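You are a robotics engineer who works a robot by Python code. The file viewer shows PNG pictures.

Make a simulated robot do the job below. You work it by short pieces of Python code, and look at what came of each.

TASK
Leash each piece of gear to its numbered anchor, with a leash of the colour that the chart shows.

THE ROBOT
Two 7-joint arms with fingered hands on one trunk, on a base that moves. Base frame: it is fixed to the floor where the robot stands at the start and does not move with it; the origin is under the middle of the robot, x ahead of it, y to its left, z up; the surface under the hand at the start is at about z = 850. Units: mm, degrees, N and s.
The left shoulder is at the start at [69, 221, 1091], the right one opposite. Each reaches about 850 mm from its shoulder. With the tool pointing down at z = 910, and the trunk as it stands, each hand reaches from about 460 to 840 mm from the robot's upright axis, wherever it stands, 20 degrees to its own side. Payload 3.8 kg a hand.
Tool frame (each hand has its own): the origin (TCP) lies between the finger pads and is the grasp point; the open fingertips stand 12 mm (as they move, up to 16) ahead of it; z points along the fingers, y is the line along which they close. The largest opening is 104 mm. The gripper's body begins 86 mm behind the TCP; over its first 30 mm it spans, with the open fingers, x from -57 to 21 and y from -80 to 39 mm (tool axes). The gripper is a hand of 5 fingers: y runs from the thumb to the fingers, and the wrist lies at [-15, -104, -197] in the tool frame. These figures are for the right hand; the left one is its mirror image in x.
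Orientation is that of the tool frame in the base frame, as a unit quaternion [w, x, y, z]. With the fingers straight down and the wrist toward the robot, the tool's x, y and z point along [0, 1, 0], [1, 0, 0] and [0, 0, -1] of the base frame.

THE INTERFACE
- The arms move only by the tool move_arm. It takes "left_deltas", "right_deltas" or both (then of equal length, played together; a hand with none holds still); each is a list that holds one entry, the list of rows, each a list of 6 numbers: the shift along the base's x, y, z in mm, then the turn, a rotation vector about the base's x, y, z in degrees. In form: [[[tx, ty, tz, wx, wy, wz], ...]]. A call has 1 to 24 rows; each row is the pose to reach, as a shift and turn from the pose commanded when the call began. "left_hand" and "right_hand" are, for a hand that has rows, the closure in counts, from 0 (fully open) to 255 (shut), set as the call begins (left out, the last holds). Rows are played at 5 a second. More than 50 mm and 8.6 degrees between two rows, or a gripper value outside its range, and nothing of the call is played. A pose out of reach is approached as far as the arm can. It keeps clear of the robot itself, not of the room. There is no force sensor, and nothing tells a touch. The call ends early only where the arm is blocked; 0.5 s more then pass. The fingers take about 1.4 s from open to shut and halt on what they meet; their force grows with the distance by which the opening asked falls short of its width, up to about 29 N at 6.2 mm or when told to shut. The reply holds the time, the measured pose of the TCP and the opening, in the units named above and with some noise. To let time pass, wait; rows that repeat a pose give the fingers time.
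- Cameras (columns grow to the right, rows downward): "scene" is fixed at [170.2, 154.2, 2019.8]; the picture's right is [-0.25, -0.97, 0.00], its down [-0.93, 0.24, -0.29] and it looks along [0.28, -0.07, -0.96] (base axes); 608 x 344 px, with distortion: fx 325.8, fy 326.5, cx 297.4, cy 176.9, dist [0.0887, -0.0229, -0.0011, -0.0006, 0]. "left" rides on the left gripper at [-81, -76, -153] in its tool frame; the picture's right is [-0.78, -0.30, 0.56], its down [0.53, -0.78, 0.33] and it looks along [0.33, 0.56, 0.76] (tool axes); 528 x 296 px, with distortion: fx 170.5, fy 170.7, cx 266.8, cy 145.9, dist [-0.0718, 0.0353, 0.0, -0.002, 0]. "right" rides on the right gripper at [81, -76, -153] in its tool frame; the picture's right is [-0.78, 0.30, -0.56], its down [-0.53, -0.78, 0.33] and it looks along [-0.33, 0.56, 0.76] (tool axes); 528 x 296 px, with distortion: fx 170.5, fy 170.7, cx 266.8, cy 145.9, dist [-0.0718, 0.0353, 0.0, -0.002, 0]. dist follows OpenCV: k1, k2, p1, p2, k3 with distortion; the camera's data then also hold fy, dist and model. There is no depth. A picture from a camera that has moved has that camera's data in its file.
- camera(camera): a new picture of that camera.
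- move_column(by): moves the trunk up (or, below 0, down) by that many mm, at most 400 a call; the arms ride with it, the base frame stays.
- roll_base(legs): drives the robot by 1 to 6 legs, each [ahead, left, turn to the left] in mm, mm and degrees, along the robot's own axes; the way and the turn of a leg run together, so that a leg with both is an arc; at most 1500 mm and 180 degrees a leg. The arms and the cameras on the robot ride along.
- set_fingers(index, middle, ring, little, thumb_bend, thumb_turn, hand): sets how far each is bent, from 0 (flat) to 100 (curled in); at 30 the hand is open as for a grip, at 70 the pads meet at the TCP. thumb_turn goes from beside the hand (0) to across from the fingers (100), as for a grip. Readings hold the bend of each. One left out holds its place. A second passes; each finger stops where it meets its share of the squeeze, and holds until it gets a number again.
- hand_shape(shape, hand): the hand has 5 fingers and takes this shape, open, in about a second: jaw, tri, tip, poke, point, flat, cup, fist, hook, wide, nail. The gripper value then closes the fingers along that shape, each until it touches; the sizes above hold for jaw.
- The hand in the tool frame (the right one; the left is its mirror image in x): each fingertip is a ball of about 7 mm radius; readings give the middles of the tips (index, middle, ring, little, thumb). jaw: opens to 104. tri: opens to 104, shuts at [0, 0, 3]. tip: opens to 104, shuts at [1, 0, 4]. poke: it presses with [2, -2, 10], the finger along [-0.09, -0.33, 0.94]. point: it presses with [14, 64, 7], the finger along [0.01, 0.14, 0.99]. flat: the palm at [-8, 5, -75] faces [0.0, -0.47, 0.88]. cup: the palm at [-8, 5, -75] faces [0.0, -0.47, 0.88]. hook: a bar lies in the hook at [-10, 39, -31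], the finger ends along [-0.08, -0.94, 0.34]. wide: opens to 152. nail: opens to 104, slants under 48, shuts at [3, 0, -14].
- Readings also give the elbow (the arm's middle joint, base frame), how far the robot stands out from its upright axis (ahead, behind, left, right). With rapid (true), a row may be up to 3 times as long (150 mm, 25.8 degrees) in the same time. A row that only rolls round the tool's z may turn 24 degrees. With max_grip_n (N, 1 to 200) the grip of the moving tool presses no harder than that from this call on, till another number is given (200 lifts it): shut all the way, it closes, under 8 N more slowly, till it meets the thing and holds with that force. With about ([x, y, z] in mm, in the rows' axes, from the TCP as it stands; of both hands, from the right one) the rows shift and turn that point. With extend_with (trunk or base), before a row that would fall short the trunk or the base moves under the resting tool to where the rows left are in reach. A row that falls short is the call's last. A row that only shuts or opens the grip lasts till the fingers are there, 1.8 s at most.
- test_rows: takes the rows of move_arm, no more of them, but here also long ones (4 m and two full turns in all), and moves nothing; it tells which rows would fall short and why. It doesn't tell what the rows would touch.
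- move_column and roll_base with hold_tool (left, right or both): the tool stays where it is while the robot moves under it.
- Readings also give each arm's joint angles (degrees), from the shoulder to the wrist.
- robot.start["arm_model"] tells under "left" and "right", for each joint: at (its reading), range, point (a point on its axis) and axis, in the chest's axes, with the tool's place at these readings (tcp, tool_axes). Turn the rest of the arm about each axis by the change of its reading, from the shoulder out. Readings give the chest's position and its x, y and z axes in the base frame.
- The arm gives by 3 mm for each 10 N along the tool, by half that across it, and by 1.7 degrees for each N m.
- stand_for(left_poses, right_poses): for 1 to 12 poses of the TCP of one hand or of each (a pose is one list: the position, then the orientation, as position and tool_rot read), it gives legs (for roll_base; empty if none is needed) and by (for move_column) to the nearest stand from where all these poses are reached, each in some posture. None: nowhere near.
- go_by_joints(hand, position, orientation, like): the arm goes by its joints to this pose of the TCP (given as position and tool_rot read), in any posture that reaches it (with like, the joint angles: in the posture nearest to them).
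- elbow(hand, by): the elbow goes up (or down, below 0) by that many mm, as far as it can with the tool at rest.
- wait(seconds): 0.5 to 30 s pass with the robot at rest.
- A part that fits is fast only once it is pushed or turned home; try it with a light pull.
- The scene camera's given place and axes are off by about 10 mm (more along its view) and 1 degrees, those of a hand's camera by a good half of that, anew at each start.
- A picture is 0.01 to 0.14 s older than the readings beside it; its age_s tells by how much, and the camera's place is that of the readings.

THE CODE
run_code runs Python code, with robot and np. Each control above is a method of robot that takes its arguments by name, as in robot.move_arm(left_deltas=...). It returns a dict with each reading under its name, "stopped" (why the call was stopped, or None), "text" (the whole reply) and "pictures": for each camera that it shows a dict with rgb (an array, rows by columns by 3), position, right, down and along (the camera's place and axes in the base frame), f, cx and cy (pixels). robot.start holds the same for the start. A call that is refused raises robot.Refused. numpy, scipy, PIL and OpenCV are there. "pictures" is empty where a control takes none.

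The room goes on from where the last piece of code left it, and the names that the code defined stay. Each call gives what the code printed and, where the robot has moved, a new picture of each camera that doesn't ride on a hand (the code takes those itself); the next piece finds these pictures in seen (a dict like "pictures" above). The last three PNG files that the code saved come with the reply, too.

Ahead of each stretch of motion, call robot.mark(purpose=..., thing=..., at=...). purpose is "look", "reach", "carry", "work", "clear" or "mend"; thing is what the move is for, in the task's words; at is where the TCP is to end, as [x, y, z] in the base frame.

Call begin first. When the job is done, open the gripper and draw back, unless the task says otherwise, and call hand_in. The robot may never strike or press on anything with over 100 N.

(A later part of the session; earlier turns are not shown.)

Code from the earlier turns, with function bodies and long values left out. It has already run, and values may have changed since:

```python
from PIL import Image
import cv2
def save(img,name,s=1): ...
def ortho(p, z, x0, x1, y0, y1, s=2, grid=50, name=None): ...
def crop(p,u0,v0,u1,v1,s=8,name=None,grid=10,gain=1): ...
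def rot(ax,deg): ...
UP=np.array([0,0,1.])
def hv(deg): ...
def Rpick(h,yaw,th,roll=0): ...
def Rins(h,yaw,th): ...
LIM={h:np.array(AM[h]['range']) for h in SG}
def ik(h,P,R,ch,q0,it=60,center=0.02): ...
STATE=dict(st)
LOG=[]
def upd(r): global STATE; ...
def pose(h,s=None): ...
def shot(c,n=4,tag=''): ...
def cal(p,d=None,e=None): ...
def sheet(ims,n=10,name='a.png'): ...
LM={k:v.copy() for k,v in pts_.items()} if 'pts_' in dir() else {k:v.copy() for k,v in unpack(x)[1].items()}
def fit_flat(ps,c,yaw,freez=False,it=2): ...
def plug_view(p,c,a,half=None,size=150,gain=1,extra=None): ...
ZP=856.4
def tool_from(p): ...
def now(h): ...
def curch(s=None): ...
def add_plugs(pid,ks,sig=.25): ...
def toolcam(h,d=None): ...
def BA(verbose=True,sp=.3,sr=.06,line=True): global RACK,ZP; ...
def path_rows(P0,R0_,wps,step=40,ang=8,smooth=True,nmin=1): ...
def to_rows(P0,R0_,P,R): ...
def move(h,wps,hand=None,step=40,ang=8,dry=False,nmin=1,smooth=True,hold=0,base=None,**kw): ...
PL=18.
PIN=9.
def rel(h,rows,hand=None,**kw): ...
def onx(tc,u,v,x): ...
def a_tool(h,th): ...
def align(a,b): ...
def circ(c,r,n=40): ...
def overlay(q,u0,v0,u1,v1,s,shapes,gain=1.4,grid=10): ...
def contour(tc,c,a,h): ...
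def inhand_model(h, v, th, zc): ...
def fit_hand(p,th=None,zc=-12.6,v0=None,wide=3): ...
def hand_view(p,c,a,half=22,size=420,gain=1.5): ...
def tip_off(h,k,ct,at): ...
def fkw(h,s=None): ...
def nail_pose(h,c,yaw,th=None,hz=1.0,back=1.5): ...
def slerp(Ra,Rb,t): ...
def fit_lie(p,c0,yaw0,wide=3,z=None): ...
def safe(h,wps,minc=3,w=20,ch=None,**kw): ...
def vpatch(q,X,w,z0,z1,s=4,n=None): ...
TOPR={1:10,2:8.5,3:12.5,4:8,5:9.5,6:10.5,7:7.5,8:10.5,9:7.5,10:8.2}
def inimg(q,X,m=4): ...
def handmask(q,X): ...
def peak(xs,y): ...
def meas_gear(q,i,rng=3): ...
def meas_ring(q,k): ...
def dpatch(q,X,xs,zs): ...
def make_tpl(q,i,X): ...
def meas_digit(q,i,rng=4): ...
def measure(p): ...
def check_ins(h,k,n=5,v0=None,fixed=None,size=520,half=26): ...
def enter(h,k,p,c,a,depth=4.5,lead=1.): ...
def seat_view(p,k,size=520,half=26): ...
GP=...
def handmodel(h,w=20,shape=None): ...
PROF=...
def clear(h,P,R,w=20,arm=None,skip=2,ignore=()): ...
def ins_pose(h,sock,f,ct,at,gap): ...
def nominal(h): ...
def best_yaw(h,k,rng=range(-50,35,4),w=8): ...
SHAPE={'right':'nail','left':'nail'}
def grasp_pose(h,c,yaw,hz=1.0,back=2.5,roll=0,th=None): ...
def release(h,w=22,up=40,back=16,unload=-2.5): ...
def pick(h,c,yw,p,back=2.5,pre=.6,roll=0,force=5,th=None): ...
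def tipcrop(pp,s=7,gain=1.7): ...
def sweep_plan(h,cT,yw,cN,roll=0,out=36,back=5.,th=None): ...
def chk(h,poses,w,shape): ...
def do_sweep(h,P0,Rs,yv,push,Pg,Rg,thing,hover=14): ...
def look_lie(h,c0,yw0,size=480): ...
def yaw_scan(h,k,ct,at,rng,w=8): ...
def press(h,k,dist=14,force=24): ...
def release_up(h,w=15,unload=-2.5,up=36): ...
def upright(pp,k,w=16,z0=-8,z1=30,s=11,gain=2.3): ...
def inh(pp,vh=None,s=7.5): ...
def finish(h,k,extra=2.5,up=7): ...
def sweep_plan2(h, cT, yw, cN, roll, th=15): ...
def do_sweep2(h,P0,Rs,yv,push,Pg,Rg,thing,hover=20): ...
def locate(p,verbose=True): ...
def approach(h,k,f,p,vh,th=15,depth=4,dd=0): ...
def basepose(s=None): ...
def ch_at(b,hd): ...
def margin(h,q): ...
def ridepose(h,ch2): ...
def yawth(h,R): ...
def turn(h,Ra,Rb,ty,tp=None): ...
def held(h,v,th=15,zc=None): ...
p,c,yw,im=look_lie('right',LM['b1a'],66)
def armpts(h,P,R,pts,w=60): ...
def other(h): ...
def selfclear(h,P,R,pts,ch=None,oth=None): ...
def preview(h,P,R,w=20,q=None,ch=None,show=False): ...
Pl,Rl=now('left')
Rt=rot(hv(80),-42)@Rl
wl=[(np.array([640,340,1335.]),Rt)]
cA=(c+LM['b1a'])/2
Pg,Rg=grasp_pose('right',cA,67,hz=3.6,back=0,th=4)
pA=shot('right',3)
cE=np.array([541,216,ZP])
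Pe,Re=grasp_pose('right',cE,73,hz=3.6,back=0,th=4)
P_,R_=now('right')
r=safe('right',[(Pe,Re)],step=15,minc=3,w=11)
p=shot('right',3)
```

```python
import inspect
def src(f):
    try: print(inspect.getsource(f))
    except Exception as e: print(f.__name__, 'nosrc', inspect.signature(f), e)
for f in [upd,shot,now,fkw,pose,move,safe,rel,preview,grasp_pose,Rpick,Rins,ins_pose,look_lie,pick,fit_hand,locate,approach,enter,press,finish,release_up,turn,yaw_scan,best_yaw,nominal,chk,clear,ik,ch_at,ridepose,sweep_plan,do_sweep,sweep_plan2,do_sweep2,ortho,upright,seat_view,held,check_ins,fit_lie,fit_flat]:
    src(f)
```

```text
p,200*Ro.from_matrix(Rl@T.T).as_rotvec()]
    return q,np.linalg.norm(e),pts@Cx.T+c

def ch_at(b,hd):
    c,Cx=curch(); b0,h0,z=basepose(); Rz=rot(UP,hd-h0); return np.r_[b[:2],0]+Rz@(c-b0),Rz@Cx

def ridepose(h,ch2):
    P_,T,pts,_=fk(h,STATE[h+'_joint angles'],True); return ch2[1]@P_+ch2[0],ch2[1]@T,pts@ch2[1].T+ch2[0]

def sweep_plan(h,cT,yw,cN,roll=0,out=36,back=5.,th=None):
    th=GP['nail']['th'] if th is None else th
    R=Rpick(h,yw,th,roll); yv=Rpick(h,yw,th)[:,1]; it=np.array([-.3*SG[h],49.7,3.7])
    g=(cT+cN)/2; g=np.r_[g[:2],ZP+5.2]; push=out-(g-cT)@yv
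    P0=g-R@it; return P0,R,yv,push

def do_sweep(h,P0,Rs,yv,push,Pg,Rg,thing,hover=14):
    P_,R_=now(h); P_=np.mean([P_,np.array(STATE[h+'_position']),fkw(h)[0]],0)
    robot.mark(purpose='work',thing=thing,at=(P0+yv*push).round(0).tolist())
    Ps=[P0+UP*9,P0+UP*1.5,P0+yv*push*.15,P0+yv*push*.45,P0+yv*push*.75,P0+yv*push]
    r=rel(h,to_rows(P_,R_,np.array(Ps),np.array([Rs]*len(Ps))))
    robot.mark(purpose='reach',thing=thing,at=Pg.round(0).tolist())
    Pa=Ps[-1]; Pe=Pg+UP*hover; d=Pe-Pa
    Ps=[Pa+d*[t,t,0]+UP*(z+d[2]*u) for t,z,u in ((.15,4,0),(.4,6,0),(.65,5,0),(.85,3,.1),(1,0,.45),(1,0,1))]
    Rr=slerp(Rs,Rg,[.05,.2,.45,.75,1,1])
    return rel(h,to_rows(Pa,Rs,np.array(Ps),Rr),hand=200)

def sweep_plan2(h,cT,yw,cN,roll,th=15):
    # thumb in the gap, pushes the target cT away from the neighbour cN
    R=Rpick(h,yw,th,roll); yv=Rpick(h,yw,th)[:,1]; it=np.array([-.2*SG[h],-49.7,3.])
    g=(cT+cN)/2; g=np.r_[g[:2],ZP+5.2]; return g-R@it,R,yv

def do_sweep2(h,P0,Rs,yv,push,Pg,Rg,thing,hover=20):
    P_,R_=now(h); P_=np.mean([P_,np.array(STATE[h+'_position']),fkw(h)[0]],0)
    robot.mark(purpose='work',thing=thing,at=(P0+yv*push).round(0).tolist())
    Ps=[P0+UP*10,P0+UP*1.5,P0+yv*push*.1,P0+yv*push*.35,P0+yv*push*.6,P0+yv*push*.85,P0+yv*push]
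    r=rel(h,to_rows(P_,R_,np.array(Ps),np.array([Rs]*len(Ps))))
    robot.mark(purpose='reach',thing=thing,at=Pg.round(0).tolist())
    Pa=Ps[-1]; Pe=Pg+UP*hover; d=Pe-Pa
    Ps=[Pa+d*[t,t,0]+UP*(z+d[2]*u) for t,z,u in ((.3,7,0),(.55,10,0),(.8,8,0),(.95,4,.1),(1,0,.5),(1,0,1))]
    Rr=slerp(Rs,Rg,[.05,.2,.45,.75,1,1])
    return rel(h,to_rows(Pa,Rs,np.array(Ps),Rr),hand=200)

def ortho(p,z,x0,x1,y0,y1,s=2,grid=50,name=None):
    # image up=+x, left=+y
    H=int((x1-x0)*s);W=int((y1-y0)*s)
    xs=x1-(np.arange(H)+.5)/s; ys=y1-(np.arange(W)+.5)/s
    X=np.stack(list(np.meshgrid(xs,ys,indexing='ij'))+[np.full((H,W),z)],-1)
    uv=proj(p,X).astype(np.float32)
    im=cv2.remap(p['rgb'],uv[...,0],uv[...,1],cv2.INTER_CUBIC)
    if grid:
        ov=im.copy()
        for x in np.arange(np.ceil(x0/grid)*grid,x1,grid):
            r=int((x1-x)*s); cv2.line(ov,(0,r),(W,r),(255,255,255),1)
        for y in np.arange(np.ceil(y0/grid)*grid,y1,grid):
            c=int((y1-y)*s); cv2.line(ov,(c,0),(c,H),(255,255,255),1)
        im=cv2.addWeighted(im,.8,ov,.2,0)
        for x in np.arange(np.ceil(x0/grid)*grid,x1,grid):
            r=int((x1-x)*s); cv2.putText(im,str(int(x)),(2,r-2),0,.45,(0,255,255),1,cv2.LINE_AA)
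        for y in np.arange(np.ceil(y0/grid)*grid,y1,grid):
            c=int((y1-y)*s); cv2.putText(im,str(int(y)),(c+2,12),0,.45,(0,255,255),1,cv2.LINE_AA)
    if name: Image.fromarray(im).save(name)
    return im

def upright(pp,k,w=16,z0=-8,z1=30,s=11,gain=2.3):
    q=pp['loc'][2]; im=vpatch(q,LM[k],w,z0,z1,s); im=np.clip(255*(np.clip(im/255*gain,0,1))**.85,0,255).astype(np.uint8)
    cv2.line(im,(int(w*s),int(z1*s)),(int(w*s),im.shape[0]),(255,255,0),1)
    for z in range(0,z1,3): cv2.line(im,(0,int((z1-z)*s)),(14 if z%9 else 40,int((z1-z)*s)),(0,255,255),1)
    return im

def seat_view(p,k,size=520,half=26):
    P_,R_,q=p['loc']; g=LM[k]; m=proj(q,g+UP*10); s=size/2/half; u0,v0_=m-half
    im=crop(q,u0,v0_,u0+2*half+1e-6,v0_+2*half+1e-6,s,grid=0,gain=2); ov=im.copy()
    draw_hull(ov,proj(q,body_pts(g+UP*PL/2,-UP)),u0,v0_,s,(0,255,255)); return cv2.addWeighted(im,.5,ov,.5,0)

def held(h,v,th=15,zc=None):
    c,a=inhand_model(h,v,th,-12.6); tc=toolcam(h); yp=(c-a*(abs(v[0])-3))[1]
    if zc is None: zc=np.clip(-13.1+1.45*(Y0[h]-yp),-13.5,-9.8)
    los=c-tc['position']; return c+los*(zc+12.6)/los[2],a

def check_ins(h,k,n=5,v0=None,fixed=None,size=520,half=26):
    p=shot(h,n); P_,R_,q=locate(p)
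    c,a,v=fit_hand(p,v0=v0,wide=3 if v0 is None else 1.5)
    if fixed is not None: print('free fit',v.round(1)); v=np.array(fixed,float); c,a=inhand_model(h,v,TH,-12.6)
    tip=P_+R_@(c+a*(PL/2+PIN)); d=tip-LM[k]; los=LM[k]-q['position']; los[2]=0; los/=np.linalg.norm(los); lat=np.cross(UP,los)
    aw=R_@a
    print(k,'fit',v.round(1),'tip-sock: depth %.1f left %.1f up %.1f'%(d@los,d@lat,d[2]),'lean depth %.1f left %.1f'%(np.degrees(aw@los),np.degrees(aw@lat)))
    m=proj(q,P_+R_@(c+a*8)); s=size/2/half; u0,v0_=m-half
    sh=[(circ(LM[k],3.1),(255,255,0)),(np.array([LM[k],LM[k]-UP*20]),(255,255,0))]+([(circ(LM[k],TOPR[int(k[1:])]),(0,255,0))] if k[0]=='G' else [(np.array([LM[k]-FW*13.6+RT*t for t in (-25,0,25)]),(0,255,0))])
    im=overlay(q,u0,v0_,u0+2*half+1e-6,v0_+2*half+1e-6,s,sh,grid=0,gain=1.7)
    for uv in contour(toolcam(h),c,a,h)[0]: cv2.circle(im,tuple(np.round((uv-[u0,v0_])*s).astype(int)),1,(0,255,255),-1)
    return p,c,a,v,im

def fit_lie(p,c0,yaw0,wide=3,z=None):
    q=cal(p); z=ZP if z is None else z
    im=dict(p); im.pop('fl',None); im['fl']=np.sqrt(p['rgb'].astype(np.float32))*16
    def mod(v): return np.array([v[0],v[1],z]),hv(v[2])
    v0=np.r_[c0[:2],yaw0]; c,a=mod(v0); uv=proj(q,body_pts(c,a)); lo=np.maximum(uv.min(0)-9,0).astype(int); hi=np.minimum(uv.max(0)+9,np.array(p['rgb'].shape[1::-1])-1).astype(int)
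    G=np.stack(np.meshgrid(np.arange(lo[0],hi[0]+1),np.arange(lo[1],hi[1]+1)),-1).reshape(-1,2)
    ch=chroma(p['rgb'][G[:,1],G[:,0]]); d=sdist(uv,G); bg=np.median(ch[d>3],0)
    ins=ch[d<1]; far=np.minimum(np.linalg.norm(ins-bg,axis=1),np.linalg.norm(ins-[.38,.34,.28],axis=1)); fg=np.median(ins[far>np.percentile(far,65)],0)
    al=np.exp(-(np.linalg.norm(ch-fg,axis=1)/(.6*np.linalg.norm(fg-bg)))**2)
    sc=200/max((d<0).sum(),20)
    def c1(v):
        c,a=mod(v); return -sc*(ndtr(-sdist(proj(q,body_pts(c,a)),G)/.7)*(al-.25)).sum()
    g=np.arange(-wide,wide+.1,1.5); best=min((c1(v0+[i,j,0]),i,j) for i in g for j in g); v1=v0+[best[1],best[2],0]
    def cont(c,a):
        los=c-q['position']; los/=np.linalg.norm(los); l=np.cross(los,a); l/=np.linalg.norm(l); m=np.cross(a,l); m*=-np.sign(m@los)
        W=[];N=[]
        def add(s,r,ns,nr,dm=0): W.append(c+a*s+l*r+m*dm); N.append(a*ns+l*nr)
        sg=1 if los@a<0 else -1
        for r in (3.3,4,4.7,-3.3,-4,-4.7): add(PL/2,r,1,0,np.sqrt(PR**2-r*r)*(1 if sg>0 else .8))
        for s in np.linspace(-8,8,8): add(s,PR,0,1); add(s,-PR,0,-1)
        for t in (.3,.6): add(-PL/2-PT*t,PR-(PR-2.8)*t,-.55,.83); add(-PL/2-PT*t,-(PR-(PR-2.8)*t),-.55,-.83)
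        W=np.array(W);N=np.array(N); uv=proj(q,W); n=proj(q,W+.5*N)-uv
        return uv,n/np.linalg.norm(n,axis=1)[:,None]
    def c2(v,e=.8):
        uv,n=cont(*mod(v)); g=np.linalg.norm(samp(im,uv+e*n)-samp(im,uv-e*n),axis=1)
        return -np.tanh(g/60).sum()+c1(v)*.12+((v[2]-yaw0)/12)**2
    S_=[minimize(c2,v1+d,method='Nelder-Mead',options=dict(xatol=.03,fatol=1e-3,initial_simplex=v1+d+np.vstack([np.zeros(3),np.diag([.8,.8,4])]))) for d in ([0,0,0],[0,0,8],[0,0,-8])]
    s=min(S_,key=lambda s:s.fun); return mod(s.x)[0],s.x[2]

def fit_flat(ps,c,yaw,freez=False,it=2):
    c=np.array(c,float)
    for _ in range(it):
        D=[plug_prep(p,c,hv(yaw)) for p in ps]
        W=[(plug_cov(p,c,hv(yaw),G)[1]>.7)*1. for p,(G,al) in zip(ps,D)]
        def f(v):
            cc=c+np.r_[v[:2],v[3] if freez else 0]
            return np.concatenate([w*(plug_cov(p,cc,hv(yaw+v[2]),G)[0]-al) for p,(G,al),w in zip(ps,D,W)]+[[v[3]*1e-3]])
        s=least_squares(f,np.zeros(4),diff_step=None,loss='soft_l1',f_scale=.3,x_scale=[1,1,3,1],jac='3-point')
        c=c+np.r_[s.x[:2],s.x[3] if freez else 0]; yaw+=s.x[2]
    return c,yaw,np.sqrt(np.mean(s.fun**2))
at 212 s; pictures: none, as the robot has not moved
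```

```python
ps=shot('scene',6); pr=shot('right',5)
ortho(ps,ZP,200,820,-250,520,s=1.4,name='o.png')
Image.fromarray(cv2.resize(pr['rgb'],None,fx=2,fy=2,interpolation=cv2.INTER_CUBIC)).save('r.png')
print(STATE['right_grip_width'],STATE['right_position'],STATE['right_joint angles'])
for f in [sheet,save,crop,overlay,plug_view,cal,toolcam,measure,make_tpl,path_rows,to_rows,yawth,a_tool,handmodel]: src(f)
```

```text
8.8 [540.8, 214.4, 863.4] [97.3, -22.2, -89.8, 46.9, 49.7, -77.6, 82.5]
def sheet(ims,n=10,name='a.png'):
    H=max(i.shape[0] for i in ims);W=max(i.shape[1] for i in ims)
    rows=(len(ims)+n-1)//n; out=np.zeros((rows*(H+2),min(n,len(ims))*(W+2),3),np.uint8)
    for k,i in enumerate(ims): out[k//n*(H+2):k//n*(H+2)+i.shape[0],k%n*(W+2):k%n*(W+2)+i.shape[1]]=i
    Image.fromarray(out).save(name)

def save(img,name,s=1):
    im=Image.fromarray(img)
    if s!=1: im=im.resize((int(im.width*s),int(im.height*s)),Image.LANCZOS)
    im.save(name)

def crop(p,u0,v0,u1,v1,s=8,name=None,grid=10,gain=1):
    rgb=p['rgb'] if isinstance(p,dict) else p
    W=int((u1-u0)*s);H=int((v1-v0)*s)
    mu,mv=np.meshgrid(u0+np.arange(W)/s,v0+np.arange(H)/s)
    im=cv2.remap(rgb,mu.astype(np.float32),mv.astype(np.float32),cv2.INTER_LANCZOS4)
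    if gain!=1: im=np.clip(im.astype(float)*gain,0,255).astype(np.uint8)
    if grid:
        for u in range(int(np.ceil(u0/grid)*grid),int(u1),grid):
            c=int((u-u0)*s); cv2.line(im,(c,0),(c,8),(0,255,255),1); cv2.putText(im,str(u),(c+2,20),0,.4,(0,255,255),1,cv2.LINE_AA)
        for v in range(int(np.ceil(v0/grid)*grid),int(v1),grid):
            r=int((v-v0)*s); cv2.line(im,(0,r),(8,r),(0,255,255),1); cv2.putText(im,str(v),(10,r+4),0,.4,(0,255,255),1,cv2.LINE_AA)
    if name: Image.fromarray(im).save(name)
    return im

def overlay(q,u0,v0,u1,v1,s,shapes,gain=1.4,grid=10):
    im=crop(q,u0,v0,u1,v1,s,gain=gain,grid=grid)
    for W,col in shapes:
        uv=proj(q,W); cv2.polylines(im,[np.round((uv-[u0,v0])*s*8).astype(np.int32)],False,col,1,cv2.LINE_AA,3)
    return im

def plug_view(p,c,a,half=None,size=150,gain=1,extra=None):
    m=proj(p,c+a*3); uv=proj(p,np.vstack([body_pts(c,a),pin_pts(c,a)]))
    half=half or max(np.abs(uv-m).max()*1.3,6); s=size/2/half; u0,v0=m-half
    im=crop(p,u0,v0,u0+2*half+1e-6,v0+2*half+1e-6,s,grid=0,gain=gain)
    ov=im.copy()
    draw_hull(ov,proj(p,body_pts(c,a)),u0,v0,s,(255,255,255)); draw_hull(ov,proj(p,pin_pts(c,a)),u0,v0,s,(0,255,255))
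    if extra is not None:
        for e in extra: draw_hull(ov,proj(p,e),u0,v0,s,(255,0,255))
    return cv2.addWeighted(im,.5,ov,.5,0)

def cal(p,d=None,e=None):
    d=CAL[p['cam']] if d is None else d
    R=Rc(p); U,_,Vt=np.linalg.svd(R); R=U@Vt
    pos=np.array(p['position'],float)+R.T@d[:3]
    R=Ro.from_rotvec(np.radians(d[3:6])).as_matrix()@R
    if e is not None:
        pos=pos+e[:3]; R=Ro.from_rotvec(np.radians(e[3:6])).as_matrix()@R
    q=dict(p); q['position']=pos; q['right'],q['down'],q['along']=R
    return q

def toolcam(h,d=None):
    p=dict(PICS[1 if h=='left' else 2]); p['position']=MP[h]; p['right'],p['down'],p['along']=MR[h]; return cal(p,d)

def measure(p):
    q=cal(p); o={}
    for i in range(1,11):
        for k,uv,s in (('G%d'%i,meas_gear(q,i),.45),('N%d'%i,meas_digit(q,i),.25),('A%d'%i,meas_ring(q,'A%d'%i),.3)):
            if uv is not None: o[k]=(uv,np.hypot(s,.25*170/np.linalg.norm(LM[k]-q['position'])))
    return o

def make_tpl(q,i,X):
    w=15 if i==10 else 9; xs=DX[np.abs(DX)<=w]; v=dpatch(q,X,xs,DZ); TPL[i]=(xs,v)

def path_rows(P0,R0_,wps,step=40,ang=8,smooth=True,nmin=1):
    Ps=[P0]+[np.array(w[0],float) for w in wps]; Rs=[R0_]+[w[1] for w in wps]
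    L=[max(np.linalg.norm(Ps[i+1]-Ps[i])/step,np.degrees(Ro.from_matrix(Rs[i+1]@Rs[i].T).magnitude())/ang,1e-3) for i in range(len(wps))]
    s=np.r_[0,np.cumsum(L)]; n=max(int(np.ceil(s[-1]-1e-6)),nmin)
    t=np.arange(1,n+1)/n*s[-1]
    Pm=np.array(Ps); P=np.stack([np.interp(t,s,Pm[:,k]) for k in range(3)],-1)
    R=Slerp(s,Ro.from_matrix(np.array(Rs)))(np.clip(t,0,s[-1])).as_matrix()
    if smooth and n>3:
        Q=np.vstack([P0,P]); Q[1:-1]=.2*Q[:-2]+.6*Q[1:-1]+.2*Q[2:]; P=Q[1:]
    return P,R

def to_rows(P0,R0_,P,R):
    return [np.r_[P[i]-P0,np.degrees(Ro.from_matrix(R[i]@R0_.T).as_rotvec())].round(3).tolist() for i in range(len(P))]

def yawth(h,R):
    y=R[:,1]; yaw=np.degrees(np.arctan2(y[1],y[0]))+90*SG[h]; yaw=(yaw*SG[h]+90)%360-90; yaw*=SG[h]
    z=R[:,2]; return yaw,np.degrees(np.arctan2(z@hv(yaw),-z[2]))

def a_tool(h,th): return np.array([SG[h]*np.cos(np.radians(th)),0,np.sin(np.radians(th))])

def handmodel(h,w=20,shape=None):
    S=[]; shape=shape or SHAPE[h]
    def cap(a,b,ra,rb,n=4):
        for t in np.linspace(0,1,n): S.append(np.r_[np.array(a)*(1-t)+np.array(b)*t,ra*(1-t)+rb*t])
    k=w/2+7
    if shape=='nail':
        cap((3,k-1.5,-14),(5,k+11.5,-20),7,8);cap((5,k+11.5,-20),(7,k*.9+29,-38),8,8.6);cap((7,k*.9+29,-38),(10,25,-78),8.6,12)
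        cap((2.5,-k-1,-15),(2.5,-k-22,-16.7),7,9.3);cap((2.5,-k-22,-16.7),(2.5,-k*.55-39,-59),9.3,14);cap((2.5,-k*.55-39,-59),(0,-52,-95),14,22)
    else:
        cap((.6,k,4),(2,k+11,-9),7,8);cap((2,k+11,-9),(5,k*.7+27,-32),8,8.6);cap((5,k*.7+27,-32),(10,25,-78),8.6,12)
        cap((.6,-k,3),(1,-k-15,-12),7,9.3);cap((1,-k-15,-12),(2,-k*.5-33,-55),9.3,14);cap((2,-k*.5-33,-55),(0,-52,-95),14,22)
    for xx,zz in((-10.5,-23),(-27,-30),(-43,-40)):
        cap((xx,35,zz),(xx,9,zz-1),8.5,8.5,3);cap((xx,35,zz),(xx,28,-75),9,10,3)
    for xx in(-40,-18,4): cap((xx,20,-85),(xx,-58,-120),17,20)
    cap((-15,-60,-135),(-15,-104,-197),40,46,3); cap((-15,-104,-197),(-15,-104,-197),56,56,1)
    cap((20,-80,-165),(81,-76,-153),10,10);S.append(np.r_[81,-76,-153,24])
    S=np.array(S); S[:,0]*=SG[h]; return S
at 212 s; pictures: o.png, r.png
```

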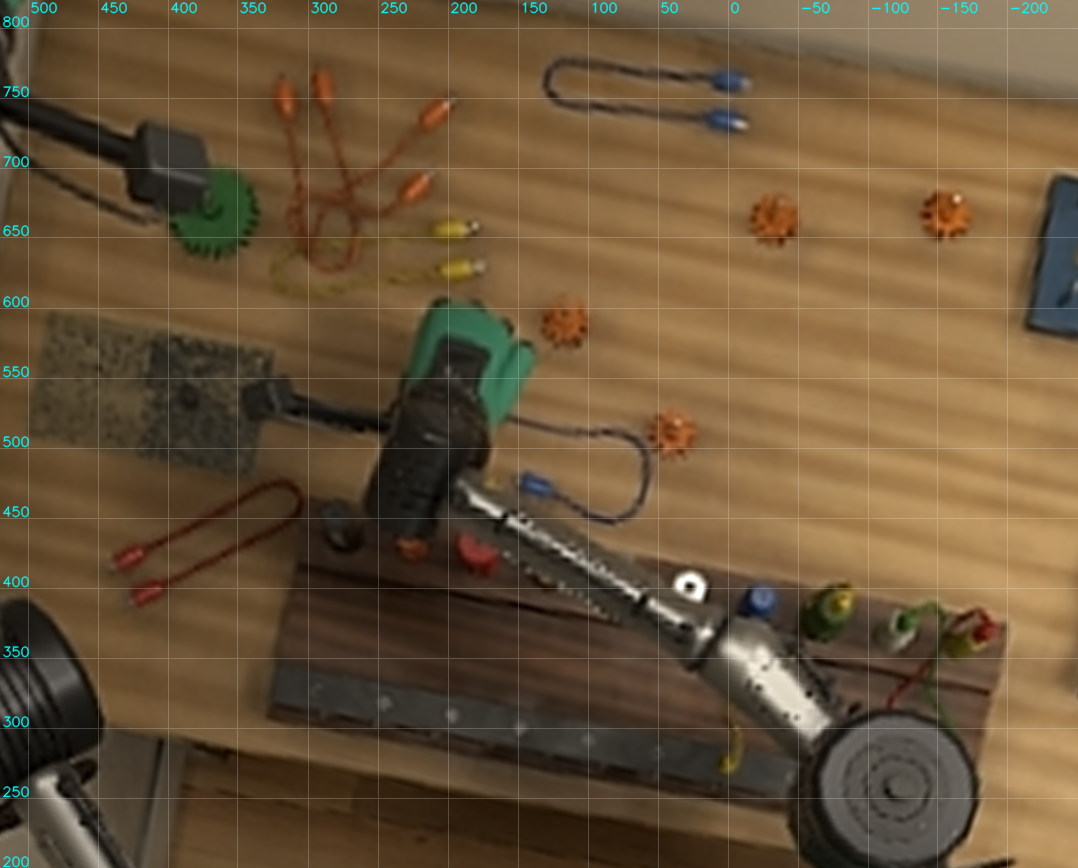

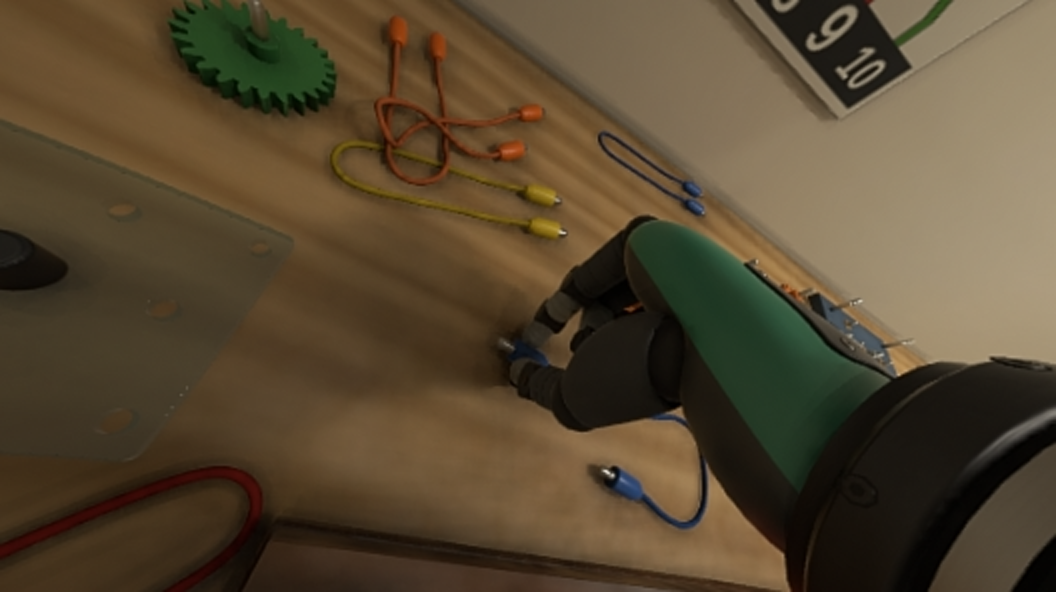

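```python
c,yw=fit_lie(pr,np.array([541,215,ZP]),73); print(c,yw)
P_,R_=now('right'); print(P_,yawth('right',R_))
SHAPE['right']='nail'
Pg,Rg=grasp_pose('right',c,yw,hz=.9,back=5)
print(Pg)
print(chk('right',[(Pg+UP*40,Rg),(Pg+UP*30,Rg)],104,'nail'))
print(chk('right',[(Pg+UP*14,Rg),(Pg,Rg)],22,'nail'))
for z in (40,14,0):
    q,e,pts=ik('right',Pg+UP*z,Rg,curch(),np.array(STATE['right_joint angles'])); print(q.round(),e,pts[3].round())
print(LIM['right'])
SHAPE['right']='tip'
print(STATE['text'])
sheet([plug_view(cal(pr),c,hv(yw),half=30,size=480,gain=1.8)])
```

```text
[545.801 212.021 856.63 ] 72.05793132984886
[540.891 213.869 865.424] (np.float64(72.7033242026045), np.float64(3.9927370236207347))
[545.002 208.254 842.729]
[(np.float64(0.0), [(15.6, 'shelf', 15), (20.1, 'G2', 15)]), (np.float64(0.0), [(8.9, 'shelf', 15), (20.1, 'G2', 15)])]
[(np.float64(0.0), [(14.9, 'ob2', 39), (26.0, 'G3', 54)]), (np.float64(0.0), [(9.6, 'ob2', 39), (15.5, 'G3', 54)])]
[ 95. -12. -85.  62.  45. -75.  91.] 0.00167594623133931 [ 253. -102. 1060.]
[ 91. -12. -84.  62.  41. -74.  91.] 0.0016837020118682245 [ 250. -101. 1041.]
[ 89. -12. -84.  61.  39. -73.  90.] 0.0017175183663261943 [ 248.  -99. 1031.]
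[[ -66.  170.]
 [ -23.  147.]
 [-147.  147.]
 [   2.  144.]
 [-164.  164.]
 [-115.  115.]
 [-172.  172.]]
time: 211.7
left_position: [640.1, 342.6, 1334.1]
left_tool_rot: [0.274, 0.714, 0.602, 0.23]
left_grip_width: 103.8
left_shape: jaw
left_bend: [30.0, 30.0, 30.0, 30.0, 30.0, 97.0]
left_fingertips: [[-6.2, 58.0, 2.7], [11.1, 59.6, 3.9], [28.0, 59.3, -0.1], [42.4, 57.3, -19.0], [-0.1, -58.9, 2.0]]
left_joint angles: [103.2, 43.4, -24.8, 77.6, 46.0, -76.3, 9.0]
left_elbow: [289.4, 445.3, 1122.8]
right_position: [540.8, 214.4, 863.4]
right_tool_rot: [-0.021, 0.805, 0.593, 0.028]
right_grip_width: 8.8
right_shape: tip
right_bend: [66.0, 95.0, 97.0, 98.0, 67.0, 100.0]
right_fingertips: [[0.6, 10.6, 3.9], [-8.6, -3.3, -50.9], [-25.0, -7.2, -58.9], [-37.6, -6.3, -63.8], [1.0, -11.2, 2.7]]
right_joint angles: [97.3, -22.2, -89.8, 46.9, 49.7, -77.6, 82.5]
right_elbow: [242.2, -48.5, 1069.9]
right joints allow a turn about the tool's z of: [0.0, -90.0]
trunk travel left (down, up): [-174.0, 282.0]
robot x, y, heading: [-67.1, 90.1, -9.9]
stands out: [710.0, 384.0, 484.0, 354.0]
chest position: [-36.7, 83.7, 1099.0]
chest axes: [[0.9643, -0.1666, -0.2057], [0.1702, 0.9854, -0.0001], [0.2027, -0.0349, 0.9786]]
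at 212 s; pictures: a.png
```

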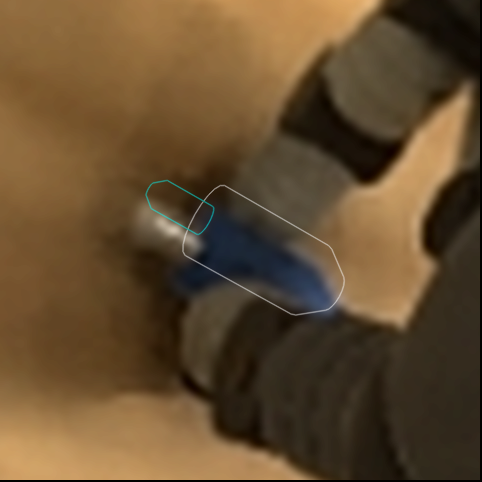

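```python
c=np.array([541,215.,ZP]); yw=72.5
SHAPE['right']='nail'; Pg,Rg=grasp_pose('right',c,yw,hz=.9,back=5); SHAPE['right']='tip'
P_,R_=now('right')
robot.mark(purpose='reach',thing='blue leash plug',at=Pg.round(0).tolist())
Pe=Pg+UP*46
Ps=np.array([P_,P_,P_+UP*5,P_+UP*12,(P_+UP*12+Pe)/2,Pe]); Rs=slerp(R_,Rg,[0,0,0.02,.25,.62,1])
r=rel('right',to_rows(P_,R_,Ps,Rs),hand=int(255*(1-22/104)))
r=upd(robot.hand_shape(shape='nail',hand='right')); SHAPE['right']='nail'
print(r['right_fingertips'],r['right_grip_width'])
p,c,yw,im=look_lie('right',c,yw)
sheet([im,cv2.resize(p['rgb'],None,fx=1.6,fy=1.6)],2)
```

```text
right at [539.7 211.7 888.3] moved [-1.1 -2.2 22.9] [10.4 -3.4  0. ] w 22.6 tips [-0.6, 18.3, 4.0] [-0.9, -19.3, 2.4] t 214.3
[[-0.1, 58.1, 3.2], [-7.9, -3.2, -46.7], [-25.0, -6.8, -55.2], [-36.0, -7.0, -62.3], [0.3, -59.1, 2.5]] 92.8
lie [542.8 214.5 856.6] 74.8 was [541.  215.  856.6] 72.5
at 216 s; pictures: scene, a.png
```

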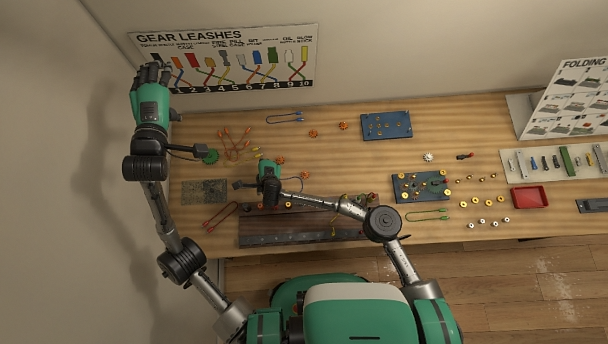

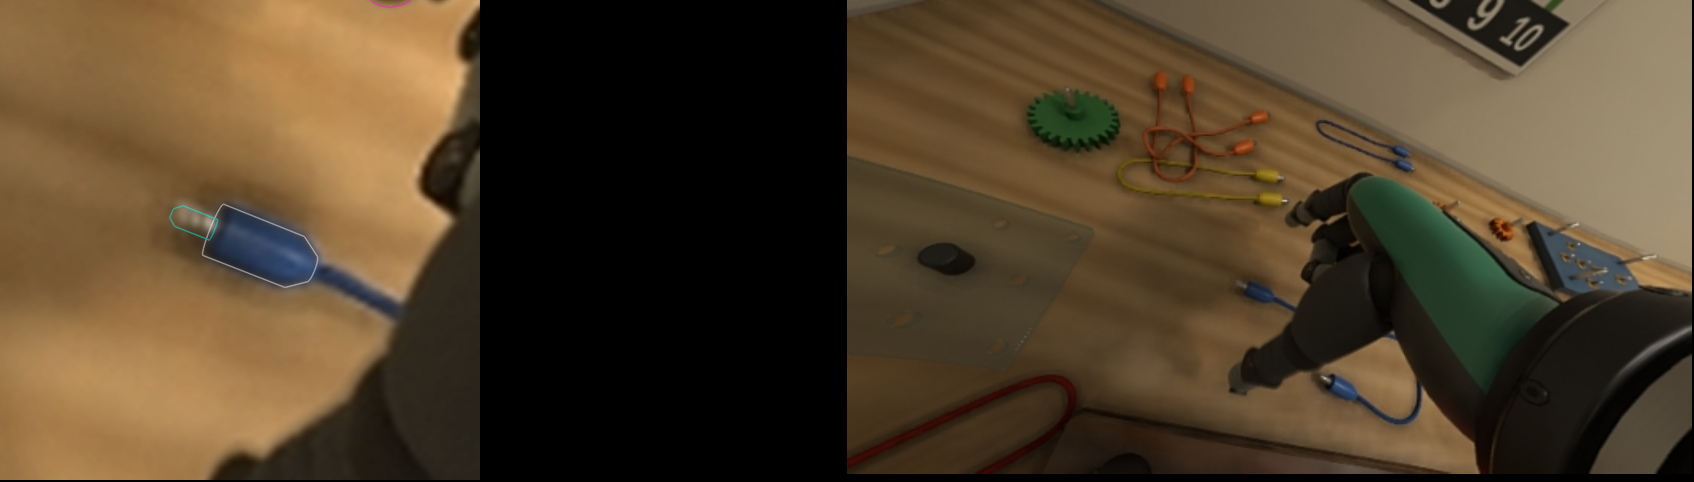

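```python
Pg,Rg=grasp_pose('right',c,yw,hz=.9,back=5)
P_,R_=now('right'); Pe=Pg+UP*15
ts=[.05,.15,.3,.5,.75,1]
Ps=np.array([P_+(Pe-P_)*t for t in ts]); r=rel('right',to_rows(P_,R_,Ps,slerp(R_,Rg,ts)),hand=200)
p,c,yw,im=look_lie('right',c,yw)
sheet([im],1)
```

```text
right at [542.8 210.5 857.6] moved [  2.9  -1.1 -30.5] [0.3 0.  2.2] w 26.3 tips [1.8, 19.5, -14.1] [2.3, -22.8, -14.5] t 219.5
lie [544.3 213.7 856.6] 78.1 was [542.8 214.5 856.6] 74.8
at 220 s; pictures: scene, a.png
```

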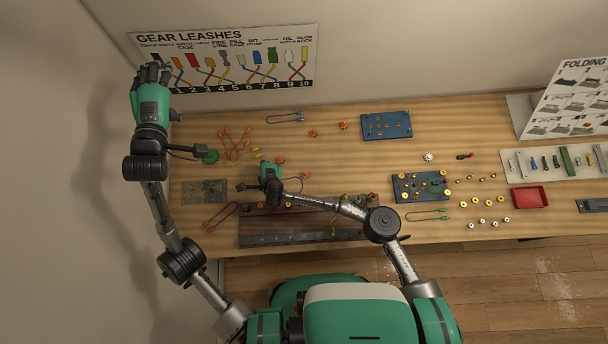

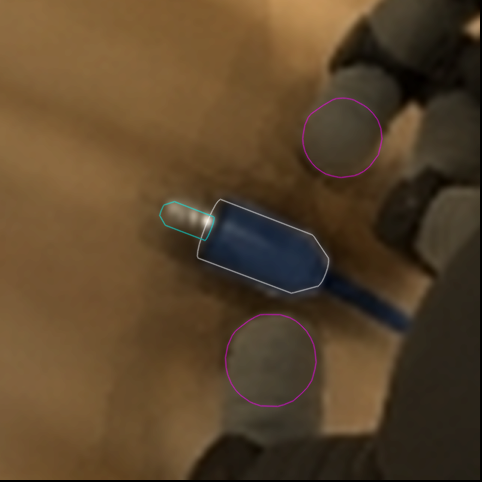

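```python
p0,pA=pick('right',c,76.5,p,back=5)
print(STATE['right_grip_width'])
robot.mark(purpose='carry',thing='blue leash plug',at=[float(c[0]),float(c[1]),890.])
r=rel('right',[[0,0,z] for z in (6,14,22,32,45)],max_grip_n=7)
p=shot('right',5); c_,a_,vh=fit_hand(p,v0=[8.5,-1.5,0]); print(vh)
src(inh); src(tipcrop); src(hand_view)
sheet([plug_view(toolcam('right')|{'rgb':x['rgb']},c_,a_,half=26,size=400,gain=1.8) for x in (p0,pA,p)],3)
```

```text
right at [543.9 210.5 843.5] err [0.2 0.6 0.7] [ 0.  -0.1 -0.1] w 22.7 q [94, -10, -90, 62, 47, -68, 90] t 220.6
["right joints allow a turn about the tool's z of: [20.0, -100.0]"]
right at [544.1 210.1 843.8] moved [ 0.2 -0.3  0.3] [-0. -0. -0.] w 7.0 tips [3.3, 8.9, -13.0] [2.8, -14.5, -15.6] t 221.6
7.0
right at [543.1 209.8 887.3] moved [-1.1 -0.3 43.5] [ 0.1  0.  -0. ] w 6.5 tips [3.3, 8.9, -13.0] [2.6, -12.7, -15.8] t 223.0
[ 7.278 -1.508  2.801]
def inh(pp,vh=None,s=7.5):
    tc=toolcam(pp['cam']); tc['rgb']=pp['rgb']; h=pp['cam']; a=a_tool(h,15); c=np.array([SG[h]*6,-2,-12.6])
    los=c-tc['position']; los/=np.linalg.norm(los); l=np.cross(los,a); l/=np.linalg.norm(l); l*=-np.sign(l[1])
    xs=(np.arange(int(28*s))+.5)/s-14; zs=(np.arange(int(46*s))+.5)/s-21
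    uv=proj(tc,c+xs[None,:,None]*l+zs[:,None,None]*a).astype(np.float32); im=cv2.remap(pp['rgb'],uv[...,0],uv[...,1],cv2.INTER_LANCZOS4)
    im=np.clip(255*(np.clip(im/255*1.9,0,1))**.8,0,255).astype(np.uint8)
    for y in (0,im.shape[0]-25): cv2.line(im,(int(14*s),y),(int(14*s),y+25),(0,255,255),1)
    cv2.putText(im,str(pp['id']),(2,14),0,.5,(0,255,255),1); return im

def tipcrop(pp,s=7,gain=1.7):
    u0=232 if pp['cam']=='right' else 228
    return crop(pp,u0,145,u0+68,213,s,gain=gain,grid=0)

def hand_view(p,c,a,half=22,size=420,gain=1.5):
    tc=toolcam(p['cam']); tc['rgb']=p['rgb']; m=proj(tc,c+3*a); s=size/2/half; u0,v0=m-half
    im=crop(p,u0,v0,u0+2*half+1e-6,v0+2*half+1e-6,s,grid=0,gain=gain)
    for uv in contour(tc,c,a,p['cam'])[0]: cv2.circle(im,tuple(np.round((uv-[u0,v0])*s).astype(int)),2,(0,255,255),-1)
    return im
at 223 s; pictures: scene, a.png
```

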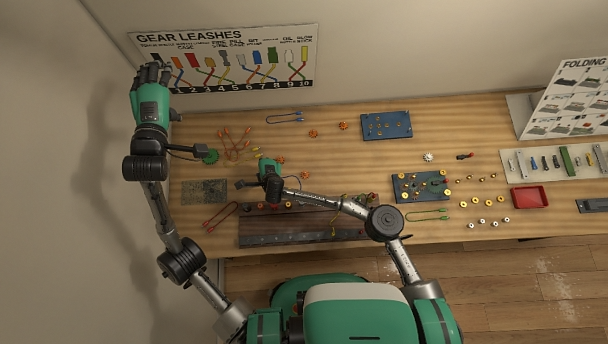

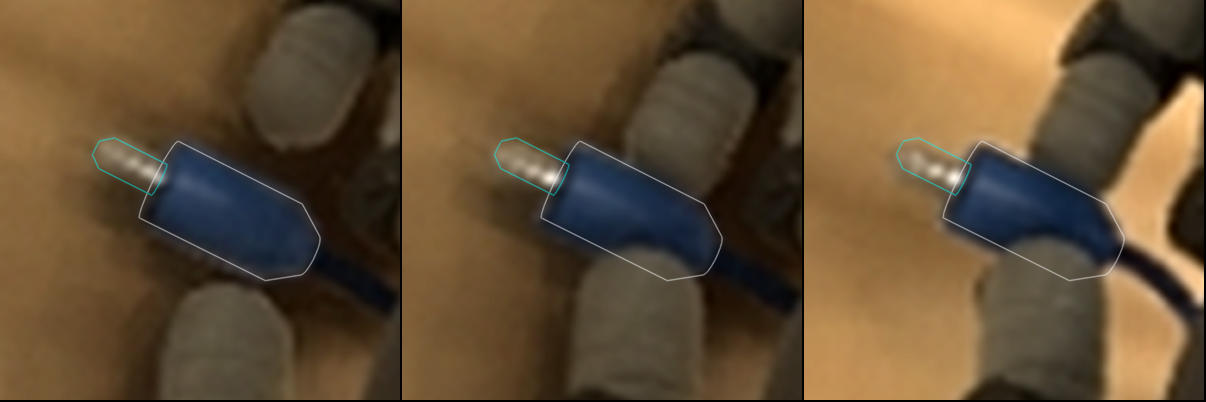

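```python
h='right'
ct,at=held(h,vh); print(ct,at)
for x in yaw_scan(h,'G6',ct,at,range(-20,9,2)): print(x)
for x in yaw_scan(h,'A8',*nominal(h),range(-40,15,4)): print(x)
for cB in ([535,-40],[545,-30],[550,-50],[540,-70]):
    for y_ in (0,30,60,90):
        Pg,Rg=grasp_pose(h,np.r_[cB,ZP],y_,hz=.9,back=5); print(cB,y_,chk(h,[(Pg,Rg)],22,'nail'))
q=np.array(STATE['right_joint angles'])
for f in (-6,):
    Pi,Ri=ins_pose(h,LM['G6'],f,ct,at,PIN+36); qq,e,pts=ik(h,Pi,Ri,curch(),q,it=100); print(Pi,qq.round(),e,pts[3].round())
    Pi,Ri=ins_pose(h,LM['G6'],f,ct,at,0); qq,e,pts=ik(h,Pi,Ri,curch(),qq,it=100); print(Pi,qq.round(),e,pts[3].round())
print([(l['time'],l['robot x, y, heading'],np.round(l['right_position']).tolist(),np.round(l['right_joint angles']).tolist(),np.round(l['right_elbow']).tolist()) for l in LOG if l['right_grip_width']<9 and l['right_position'][2]<965 and 340<l['right_position'][0]<420][::5])
```

```text
[  7.299  -1.529 -12.64 ] [0.965 0.049 0.259]
(-20, [(-3.8, 'G5'), (3.0, 'G7')])
(-18, [(-3.8, 'G5'), (2.3, 'G7')])
(-16, [(-3.8, 'G5'), (1.8, 'G7')])
(-14, [(-3.7, 'G5'), (1.3, 'G7')])
(-12, [(-3.6, 'G5'), (0.9, 'G7')])
(-10, [(-3.3, 'G5'), (0.6, 'G7')])
(-8, [(-2.9, 'G5'), (0.5, 'G7')])
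(-6, [(-2.3, 'G5'), (0.4, 'G7')])
(-4, [(-1.6, 'G5'), (-0.9, 'rail')])
(-2, [(-3.9, 'rail'), (-0.8, 'G5')])
(0, [(-6.9, 'rail'), (-1.2, 'G7')])
(2, [(-9.7, 'rail'), (-2.0, 'G7')])
(4, [(-12.2, 'rail'), (-2.6, 'G7')])
(6, [(-13.9, 'rail'), (-3.1, 'G7')])
(8, [(-14.2, 'rail'), (-3.5, 'G7')])
(-40, [(-11.6, 'plugA7'), (13.1, 'plugA9')])
(-36, [(-9.3, 'plugA7'), (11.0, 'plugA9')])
(-32, [(-6.1, 'plugA7'), (8.9, 'plugA9')])
(-28, [(-2.9, 'plugA7'), (7.0, 'plugA9')])
(-24, [(0.1, 'plugA7'), (5.3, 'plugA9')])
(-20, [(1.1, 'plugA7'), (3.7, 'plugA9')])
(-16, [(1.2, 'plugA7'), (2.5, 'plugA9')])
(-12, [(1.6, 'plugA9'), (1.9, 'plugA7')])
(-8, [(1.1, 'plugA9'), (3.2, 'plugA7')])
(-4, [(-0.5, 'plugA9'), (5.0, 'plugA7')])
(0, [(-2.9, 'plugA9'), (6.8, 'plugA7')])
(4, [(-5.1, 'plugA9'), (8.6, 'plugA7')])
(8, [(-6.8, 'plugA9'), (10.6, 'plugA7')])
(12, [(-7.7, 'plugA9'), (12.8, 'plugA7')])
[535, -40] 0 [(np.float64(0.0), [(20.4, 'ob3', 18), (49.8, 'plugG8', 103)])]
[535, -40] 30 [(np.float64(0.0), [(30.3, 'ob3', 17), (37.5, 'G7', 45)])]
[535, -40] 60 [(np.float64(0.0), [(15.6, 'plugG8', 57), (33.5, 'G8', 55)])]
[535, -40] 90 [(np.float64(0.0), [(43.5, 'plugG10', 105), (45.2, 'plugG8', 57)])]
[545, -30] 0 [(np.float64(0.0), [(15.1, 'ob3', 17), (46.5, 'plugG8', 103)])]
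[545, -30] 30 [(np.float64(0.0), [(19.8, 'ob3', 17), (42.0, 'plugG8', 104)])]
[545, -30] 60 [(np.float64(0.0), [(21.2, 'plugG8', 57), (38.7, 'ob3', 15)])]
[545, -30] 90 [(np.float64(0.0), [(42.3, 'plugG10', 104), (45.6, 'plugG8', 57)])]
[550, -50] 0 [(np.float64(0.0), [(32.7, 'ob3', 18), (46.9, 'plugG8', 103)])]
[550, -50] 30 [(np.float64(0.0), [(39.9, 'ob3', 17), (42.5, 'plugG8', 105)])]
[550, -50] 60 [(np.float64(0.0), [(23.6, 'plugG8', 57), (39.9, 'plugG10', 104)])]
[550, -50] 90 [(np.float64(0.0), [(49.4, 'plugG10', 104), (52.9, 'ob0', 7)])]
[540, -70] 0 [(np.float64(0.0), [(48.1, 'plugG8', 104), (48.3, 'ob3', 18)])]
[540, -70] 30 [(np.float64(0.0), [(31.7, 'plugG8', 57), (40.4, 'G8', 45)])]
[540, -70] 60 [(np.float64(0.0), [(22.8, 'plugG8', 57), (38.4, 'plugG9', 57)])]
[540, -70] 90 [(np.float64(0.0), [(44.6, 'plugG10', 57), (54.3, 'plate', 42)])]
[409.365  44.664 971.335] [ 79.  44. -81. 139.   7. -55. -13.] 0.0003949707500136784 [ 143. -356. 1006.]
[409.365  44.664 926.335] [ 58.  42. -71. 137.  -0. -52. -24.] 0.00020037624277148344 [ 108. -342.  933.]
[(29.0, [-190.7, 39.6, -9.9], [375.0, -149.0, 955.0], [89.0, 52.0, -92.0, 127.0, -7.0, -56.0, 14.0], [-3.0, -439.0, 1045.0]), (33.7, [-190.7, 39.6, -9.9], [374.0, -148.0, 937.0], [88.0, 52.0, -94.0, 127.0, -10.0, -56.0, 16.0], [-4.0, -435.0, 1041.0]), (100.8, [-97.0, 21.7, -9.8], [384.0, -98.0, 946.0], [106.0, 53.0, -112.0, 142.0, -12.0, -56.0, 22.0], [89.0, -456.0, 1088.0]), (161.0, [-118.9, 26.2, -10.2], [391.0, -53.0, 947.0], [87.0, 38.0, -94.0, 132.0, -7.0, -71.0, 10.0], [122.0, -399.0, 1026.0])]
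at 223 s; pictures: none, as the robot has not moved
```

```python
print(PROF,TOPR)
for lean in (0,2,4):
  for f in (-8,-4,0,4):
    o=[]
    for gap in (14,9.5,5,0):
        Pi,Ri=ins_pose(h,LM['G6'],f,ct,rot(np.array([0,1.,0]),-lean)@at,gap)
        o.append(clear(h,Pi,Ri,6.5,ignore=('G6',))[:2])
    print(lean,f,round(yawth(h,Ri)[1]),o)
```

```text
{1: [(0, 10), (42, 12)], 2: [(0, 8.5)], 3: [(0, 12.5)], 4: [(0, 8), (7, 10.5), (11, 12.5)], 5: [(0, 9.5)], 6: [(0, 10.5)], 7: [(0, 7.5), (6, 9), (10, 10.5)], 8: [(0, 10.5), (22, 13)], 9: [(0, 7.5), (10, 10), (16, 12)], 10: [(0, 8.2)]} {1: 10, 2: 8.5, 3: 12.5, 4: 8, 5: 9.5, 6: 10.5, 7: 7.5, 8: 10.5, 9: 7.5, 10: 8.2}
0 -8 -75 [[(6.8, 'G5', 5), (10.3, 'G7', 15)], [(6.0, 'G5', 27), (6.6, 'G7', 15)], [(1.7, 'G5', 27), (3.5, 'G7', 15)], [(-2.9, 'G5', 27), (1.2, 'G7', 15)]]
0 -4 -75 [[(7.7, 'rail', 62), (8.7, 'G5', 5)], [(4.5, 'rail', 62), (6.6, 'G7', 15)], [(1.6, 'rail', 62), (2.5, 'G5', 27)], [(-1.6, 'G5', 27), (-0.9, 'rail', 62)]]
0 0 -75 [[(3.7, 'rail', 62), (10.4, 'G7', 15)], [(-0.1, 'rail', 62), (6.8, 'G7', 15)], [(-3.6, 'rail', 62), (3.0, 'G7', 17)], [(-6.9, 'rail', 62), (-0.8, 'G7', 17)]]
0 4 -75 [[(0.7, 'rail', 62), (9.0, 'plugA9', 62)], [(-3.6, 'rail', 62), (6.2, 'G7', 17)], [(-7.8, 'rail', 62), (2.0, 'G7', 17)], [(-12.2, 'rail', 62), (-2.3, 'G7', 17)]]
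2 -8 -73 [[(6.9, 'G5', 5), (10.4, 'G7', 15)], [(6.0, 'G5', 5), (6.7, 'G7', 15)], [(1.8, 'G5', 27), (3.5, 'G7', 15)], [(-2.9, 'G5', 27), (1.2, 'G7', 15)]]
2 -4 -73 [[(8.7, 'G5', 5), (10.4, 'G7', 15)], [(6.6, 'G5', 27), (6.7, 'G7', 15)], [(2.4, 'G5', 27), (3.5, 'G7', 15)], [(-1.8, 'G5', 27), (1.2, 'G7', 15)]]
2 0 -73 [[(8.9, 'rail', 62), (10.6, 'G7', 15)], [(5.0, 'rail', 62), (6.9, 'G7', 15)], [(1.3, 'rail', 62), (3.4, 'G7', 17)], [(-2.5, 'rail', 62), (-0.6, 'G7', 17)]]
2 4 -73 [[(6.2, 'rail', 62), (10.5, 'plugA9', 62)], [(1.9, 'rail', 62), (6.7, 'G7', 17)], [(-2.4, 'rail', 62), (2.5, 'G7', 17)], [(-7.0, 'rail', 62), (-1.9, 'G7', 17)]]
4 -8 -71 [[(6.9, 'G5', 5), (10.5, 'G7', 15)], [(5.9, 'G5', 5), (6.8, 'G7', 15)], [(1.8, 'G5', 27), (3.6, 'G7', 15)], [(-2.9, 'G5', 27), (1.2, 'G7', 15)]]
4 -4 -71 [[(8.7, 'G5', 5), (10.5, 'G7', 15)], [(6.6, 'G5', 27), (6.8, 'G7', 15)], [(2.4, 'G5', 27), (3.6, 'G7', 15)], [(-2.0, 'G5', 27), (1.2, 'G7', 15)]]
4 0 -71 [[(10.7, 'G7', 15), (10.7, 'G5', 5)], [(7.0, 'G7', 15), (7.3, 'G5', 27)], [(3.3, 'G5', 27), (3.8, 'G7', 17)], [(-0.5, 'G5', 27), (-0.3, 'G7', 17)]]
4 4 -71 [[(11.1, 'G7', 15), (11.7, 'rail', 62)], [(7.2, 'G7', 17), (7.3, 'rail', 62)], [(3.0, 'G7', 17), (3.0, 'rail', 62)], [(-1.7, 'rail', 62), (-1.5, 'G7', 17)]]
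at 223 s; pictures: none, as the robot has not moved
```

```python
LEAN={'v':0}
def ins_pose(h,sock,f,ct,at,gap):
    R=Rins(h,f,GP[SHAPE[h]]['th']); R=align(R@at,-UP)@R
    R=rot(np.cross(UP,hv(f)),LEAN['v'])@R
    return sock+UP*(gap-PIN)-R@(ct+at*(PL/2+PIN)),R
LEAN['v']=3
Pi,Ri=ins_pose(h,LM['G6'],-2,ct,at,0); print(yawth(h,Ri),clear(h,Pi,Ri,6.5,ignore=('G6',)))
b,hd,_=basepose(); ch2=ch_at(b[:2]-hv(hd)[:2]*140,hd); print(b,hd)
q=np.array(STATE['right_joint angles'])
for nm,(P_,R_) in {'G6':(Pi,Ri),'B':grasp_pose(h,np.r_[520,-45,ZP],40,hz=.9,back=5),'B0':grasp_pose(h,np.r_[540,-45,ZP],0,hz=.9,back=5),'A8':ins_pose(h,LM['A8'],-14,*nominal(h),0)}.items():
    qq,e,pts=ik(h,P_,R_,ch2,q,it=120); print(nm,qq.round(),round(e,1),pts[3].round(),clear(h,P_,R_,22 if nm[0]=='B' else 7,pts,ignore=('table',nm)))
W=[(np.array([525,175,1040.]),Rpick(h,82,12)),(np.array([505,130,1150.]),Rpick(h,92,6)),(np.array([515,45,1172.]),Rpick(h,108,0)),(np.array([522,-40,1160.]),Rpick(h,120,-5))]
P,R=move(h,W,dry=2,step=30)
```

```text
(np.float64(178.14673101409142), np.float64(-72.01649112336209)) [(-1.7, 'G5', 27), (-0.1, 'G7', 17), (1.4, 'rail', 62)]
[-66.562  90.006   0.   ] -9.799540703757625
G6 [ 82.  39. -82. 108.  22. -28. -26.] 0.0 [  28. -313. 1010.] [(-1.7, 'G5', 27), (-0.2, 'G7', 17), (1.4, 'rail', 62)]
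B [ 88.   5. -74.  50.  34. -75.  92.] 0.0 [ 109. -163. 1028.] [(17.1, 'plugG8', 55), (19.7, 'G8', 45), (29.3, 'G7', 54)]
B0 [ 94. -14. -79.  19.  34. -88. 120.] 44.3 [ 112.  -64. 1055.] [(25.5, 'ob3', 18), (56.0, 'G6', 45), (56.8, 'G7', 44)]
A8 [ 61.  60. -74. 137.  -7. -42.  -6.] 0.0 [ -84. -374.  983.] [(1.4, 'plugA7', 27), (2.1, 'plugA9', 15), (6.6, 'rail', 3)]
0 [540. 204. 915.] [100.  -8. -85.  67.  52. -74.  86.] 0.0 [(52.9, 'ob2', 39), (56.3, 'G3', 18)] [ 256. -119. 1083.]
1 [537. 197. 942.] [103.  -7. -84.  68.  54. -76.  84.] 0.0 [(63.1, 'G3', 15), (68.8, 'G2', 15)] [ 257. -126. 1096.]
2 [533. 191. 970.] [105.  -6. -82.  69.  57. -78.  82.] 0.0 [(74.2, 'G3', 15), (86.2, 'G2', 15)] [ 256. -131. 1110.]
3 [530. 185. 997.] [108.  -5. -81.  69.  60. -79.  79.] 0.0 [(92.3, 'G3', 15), (108.1, 'G2', 15)] [ 255. -135. 1125.]
4 [ 527.  178. 1024.] [111.  -4. -79.  69.  63. -81.  77.] 0.0 [(114.1, 'G3', 15), (132.2, 'G2', 15)] [ 253. -139. 1140.]
5 [ 523.  170. 1051.] [114.  -3. -78.  69.  66. -82.  73.] 0.0 [(129.7, 'other arm', 0), (137.4, 'G3', 15)] [ 249. -144. 1156.]
6 [ 518.  160. 1077.] [117.  -2. -77.  68.  69. -83.  69.] 0.0 [(110.9, 'other arm', 0), (161.6, 'G3', 15)] [ 245. -148. 1171.]
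7 [ 514.  149. 1103.] [120.  -1. -77.  68.  72. -85.  64.] 0.0 [(95.0, 'other arm', 0), (186.7, 'G3', 15)] [ 241. -153. 1185.]
8 [ 509.  138. 1128.] [123.  -0. -76.  66.  75. -86.  60.] 0.0 [(83.4, 'other arm', 0), (204.1, 'plugG10', 100)] [ 235. -156. 1199.]
9 [ 507.  123. 1148.] [125.   1. -75.  65.  78. -87.  54.] 0.0 [(82.5, 'other arm', 0), (215.7, 'plugG10', 100)] [ 230. -163. 1210.]
10 [ 509.   98. 1158.] [125.   4. -75.  66.  80. -86.  46.] 0.0 [(100.0, 'other arm', 0), (220.8, 'plugG10', 100)] [ 227. -179. 1212.]
11 [ 512.   71. 1165.] [125.   8. -74.  66.  82. -86.  38.] 0.0 [(124.0, 'other arm', 0), (224.6, 'plugG10', 100)] [ 224. -197. 1212.]
12 [ 515.   44. 1170.] [125.  11. -73.  66.  84. -86.  30.] 0.0 [(151.1, 'other arm', 0), (221.5, 'wall', 39)] [ 221. -213. 1210.]
13 [ 517.   16. 1168.] [124.  15. -73.  68.  85. -85.  23.] 0.0 [(181.2, 'other arm', 0), (213.4, 'wall', 39)] [ 217. -232. 1205.]
14 [ 520.  -12. 1164.] [123.  19. -72.  70.  86. -85.  17.] 0.0 [(205.8, 'wall', 39), (212.7, 'other arm', 0)] [ 213. -250. 1198.]
15 [ 522.  -40. 1160.] [122.  22. -72.  71.  88. -84.  10.] 0.0 [(198.5, 'wall', 39), (227.9, 'plugG8', 15)] [ 207. -267. 1192.]
16 rows (((52.9, 'ob2', 39), 0), np.float64(0.0), array([122.,  22., -72.,  71.,  88., -84.,  10.]))
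at 223 s; pictures: none, as the robot has not moved
```

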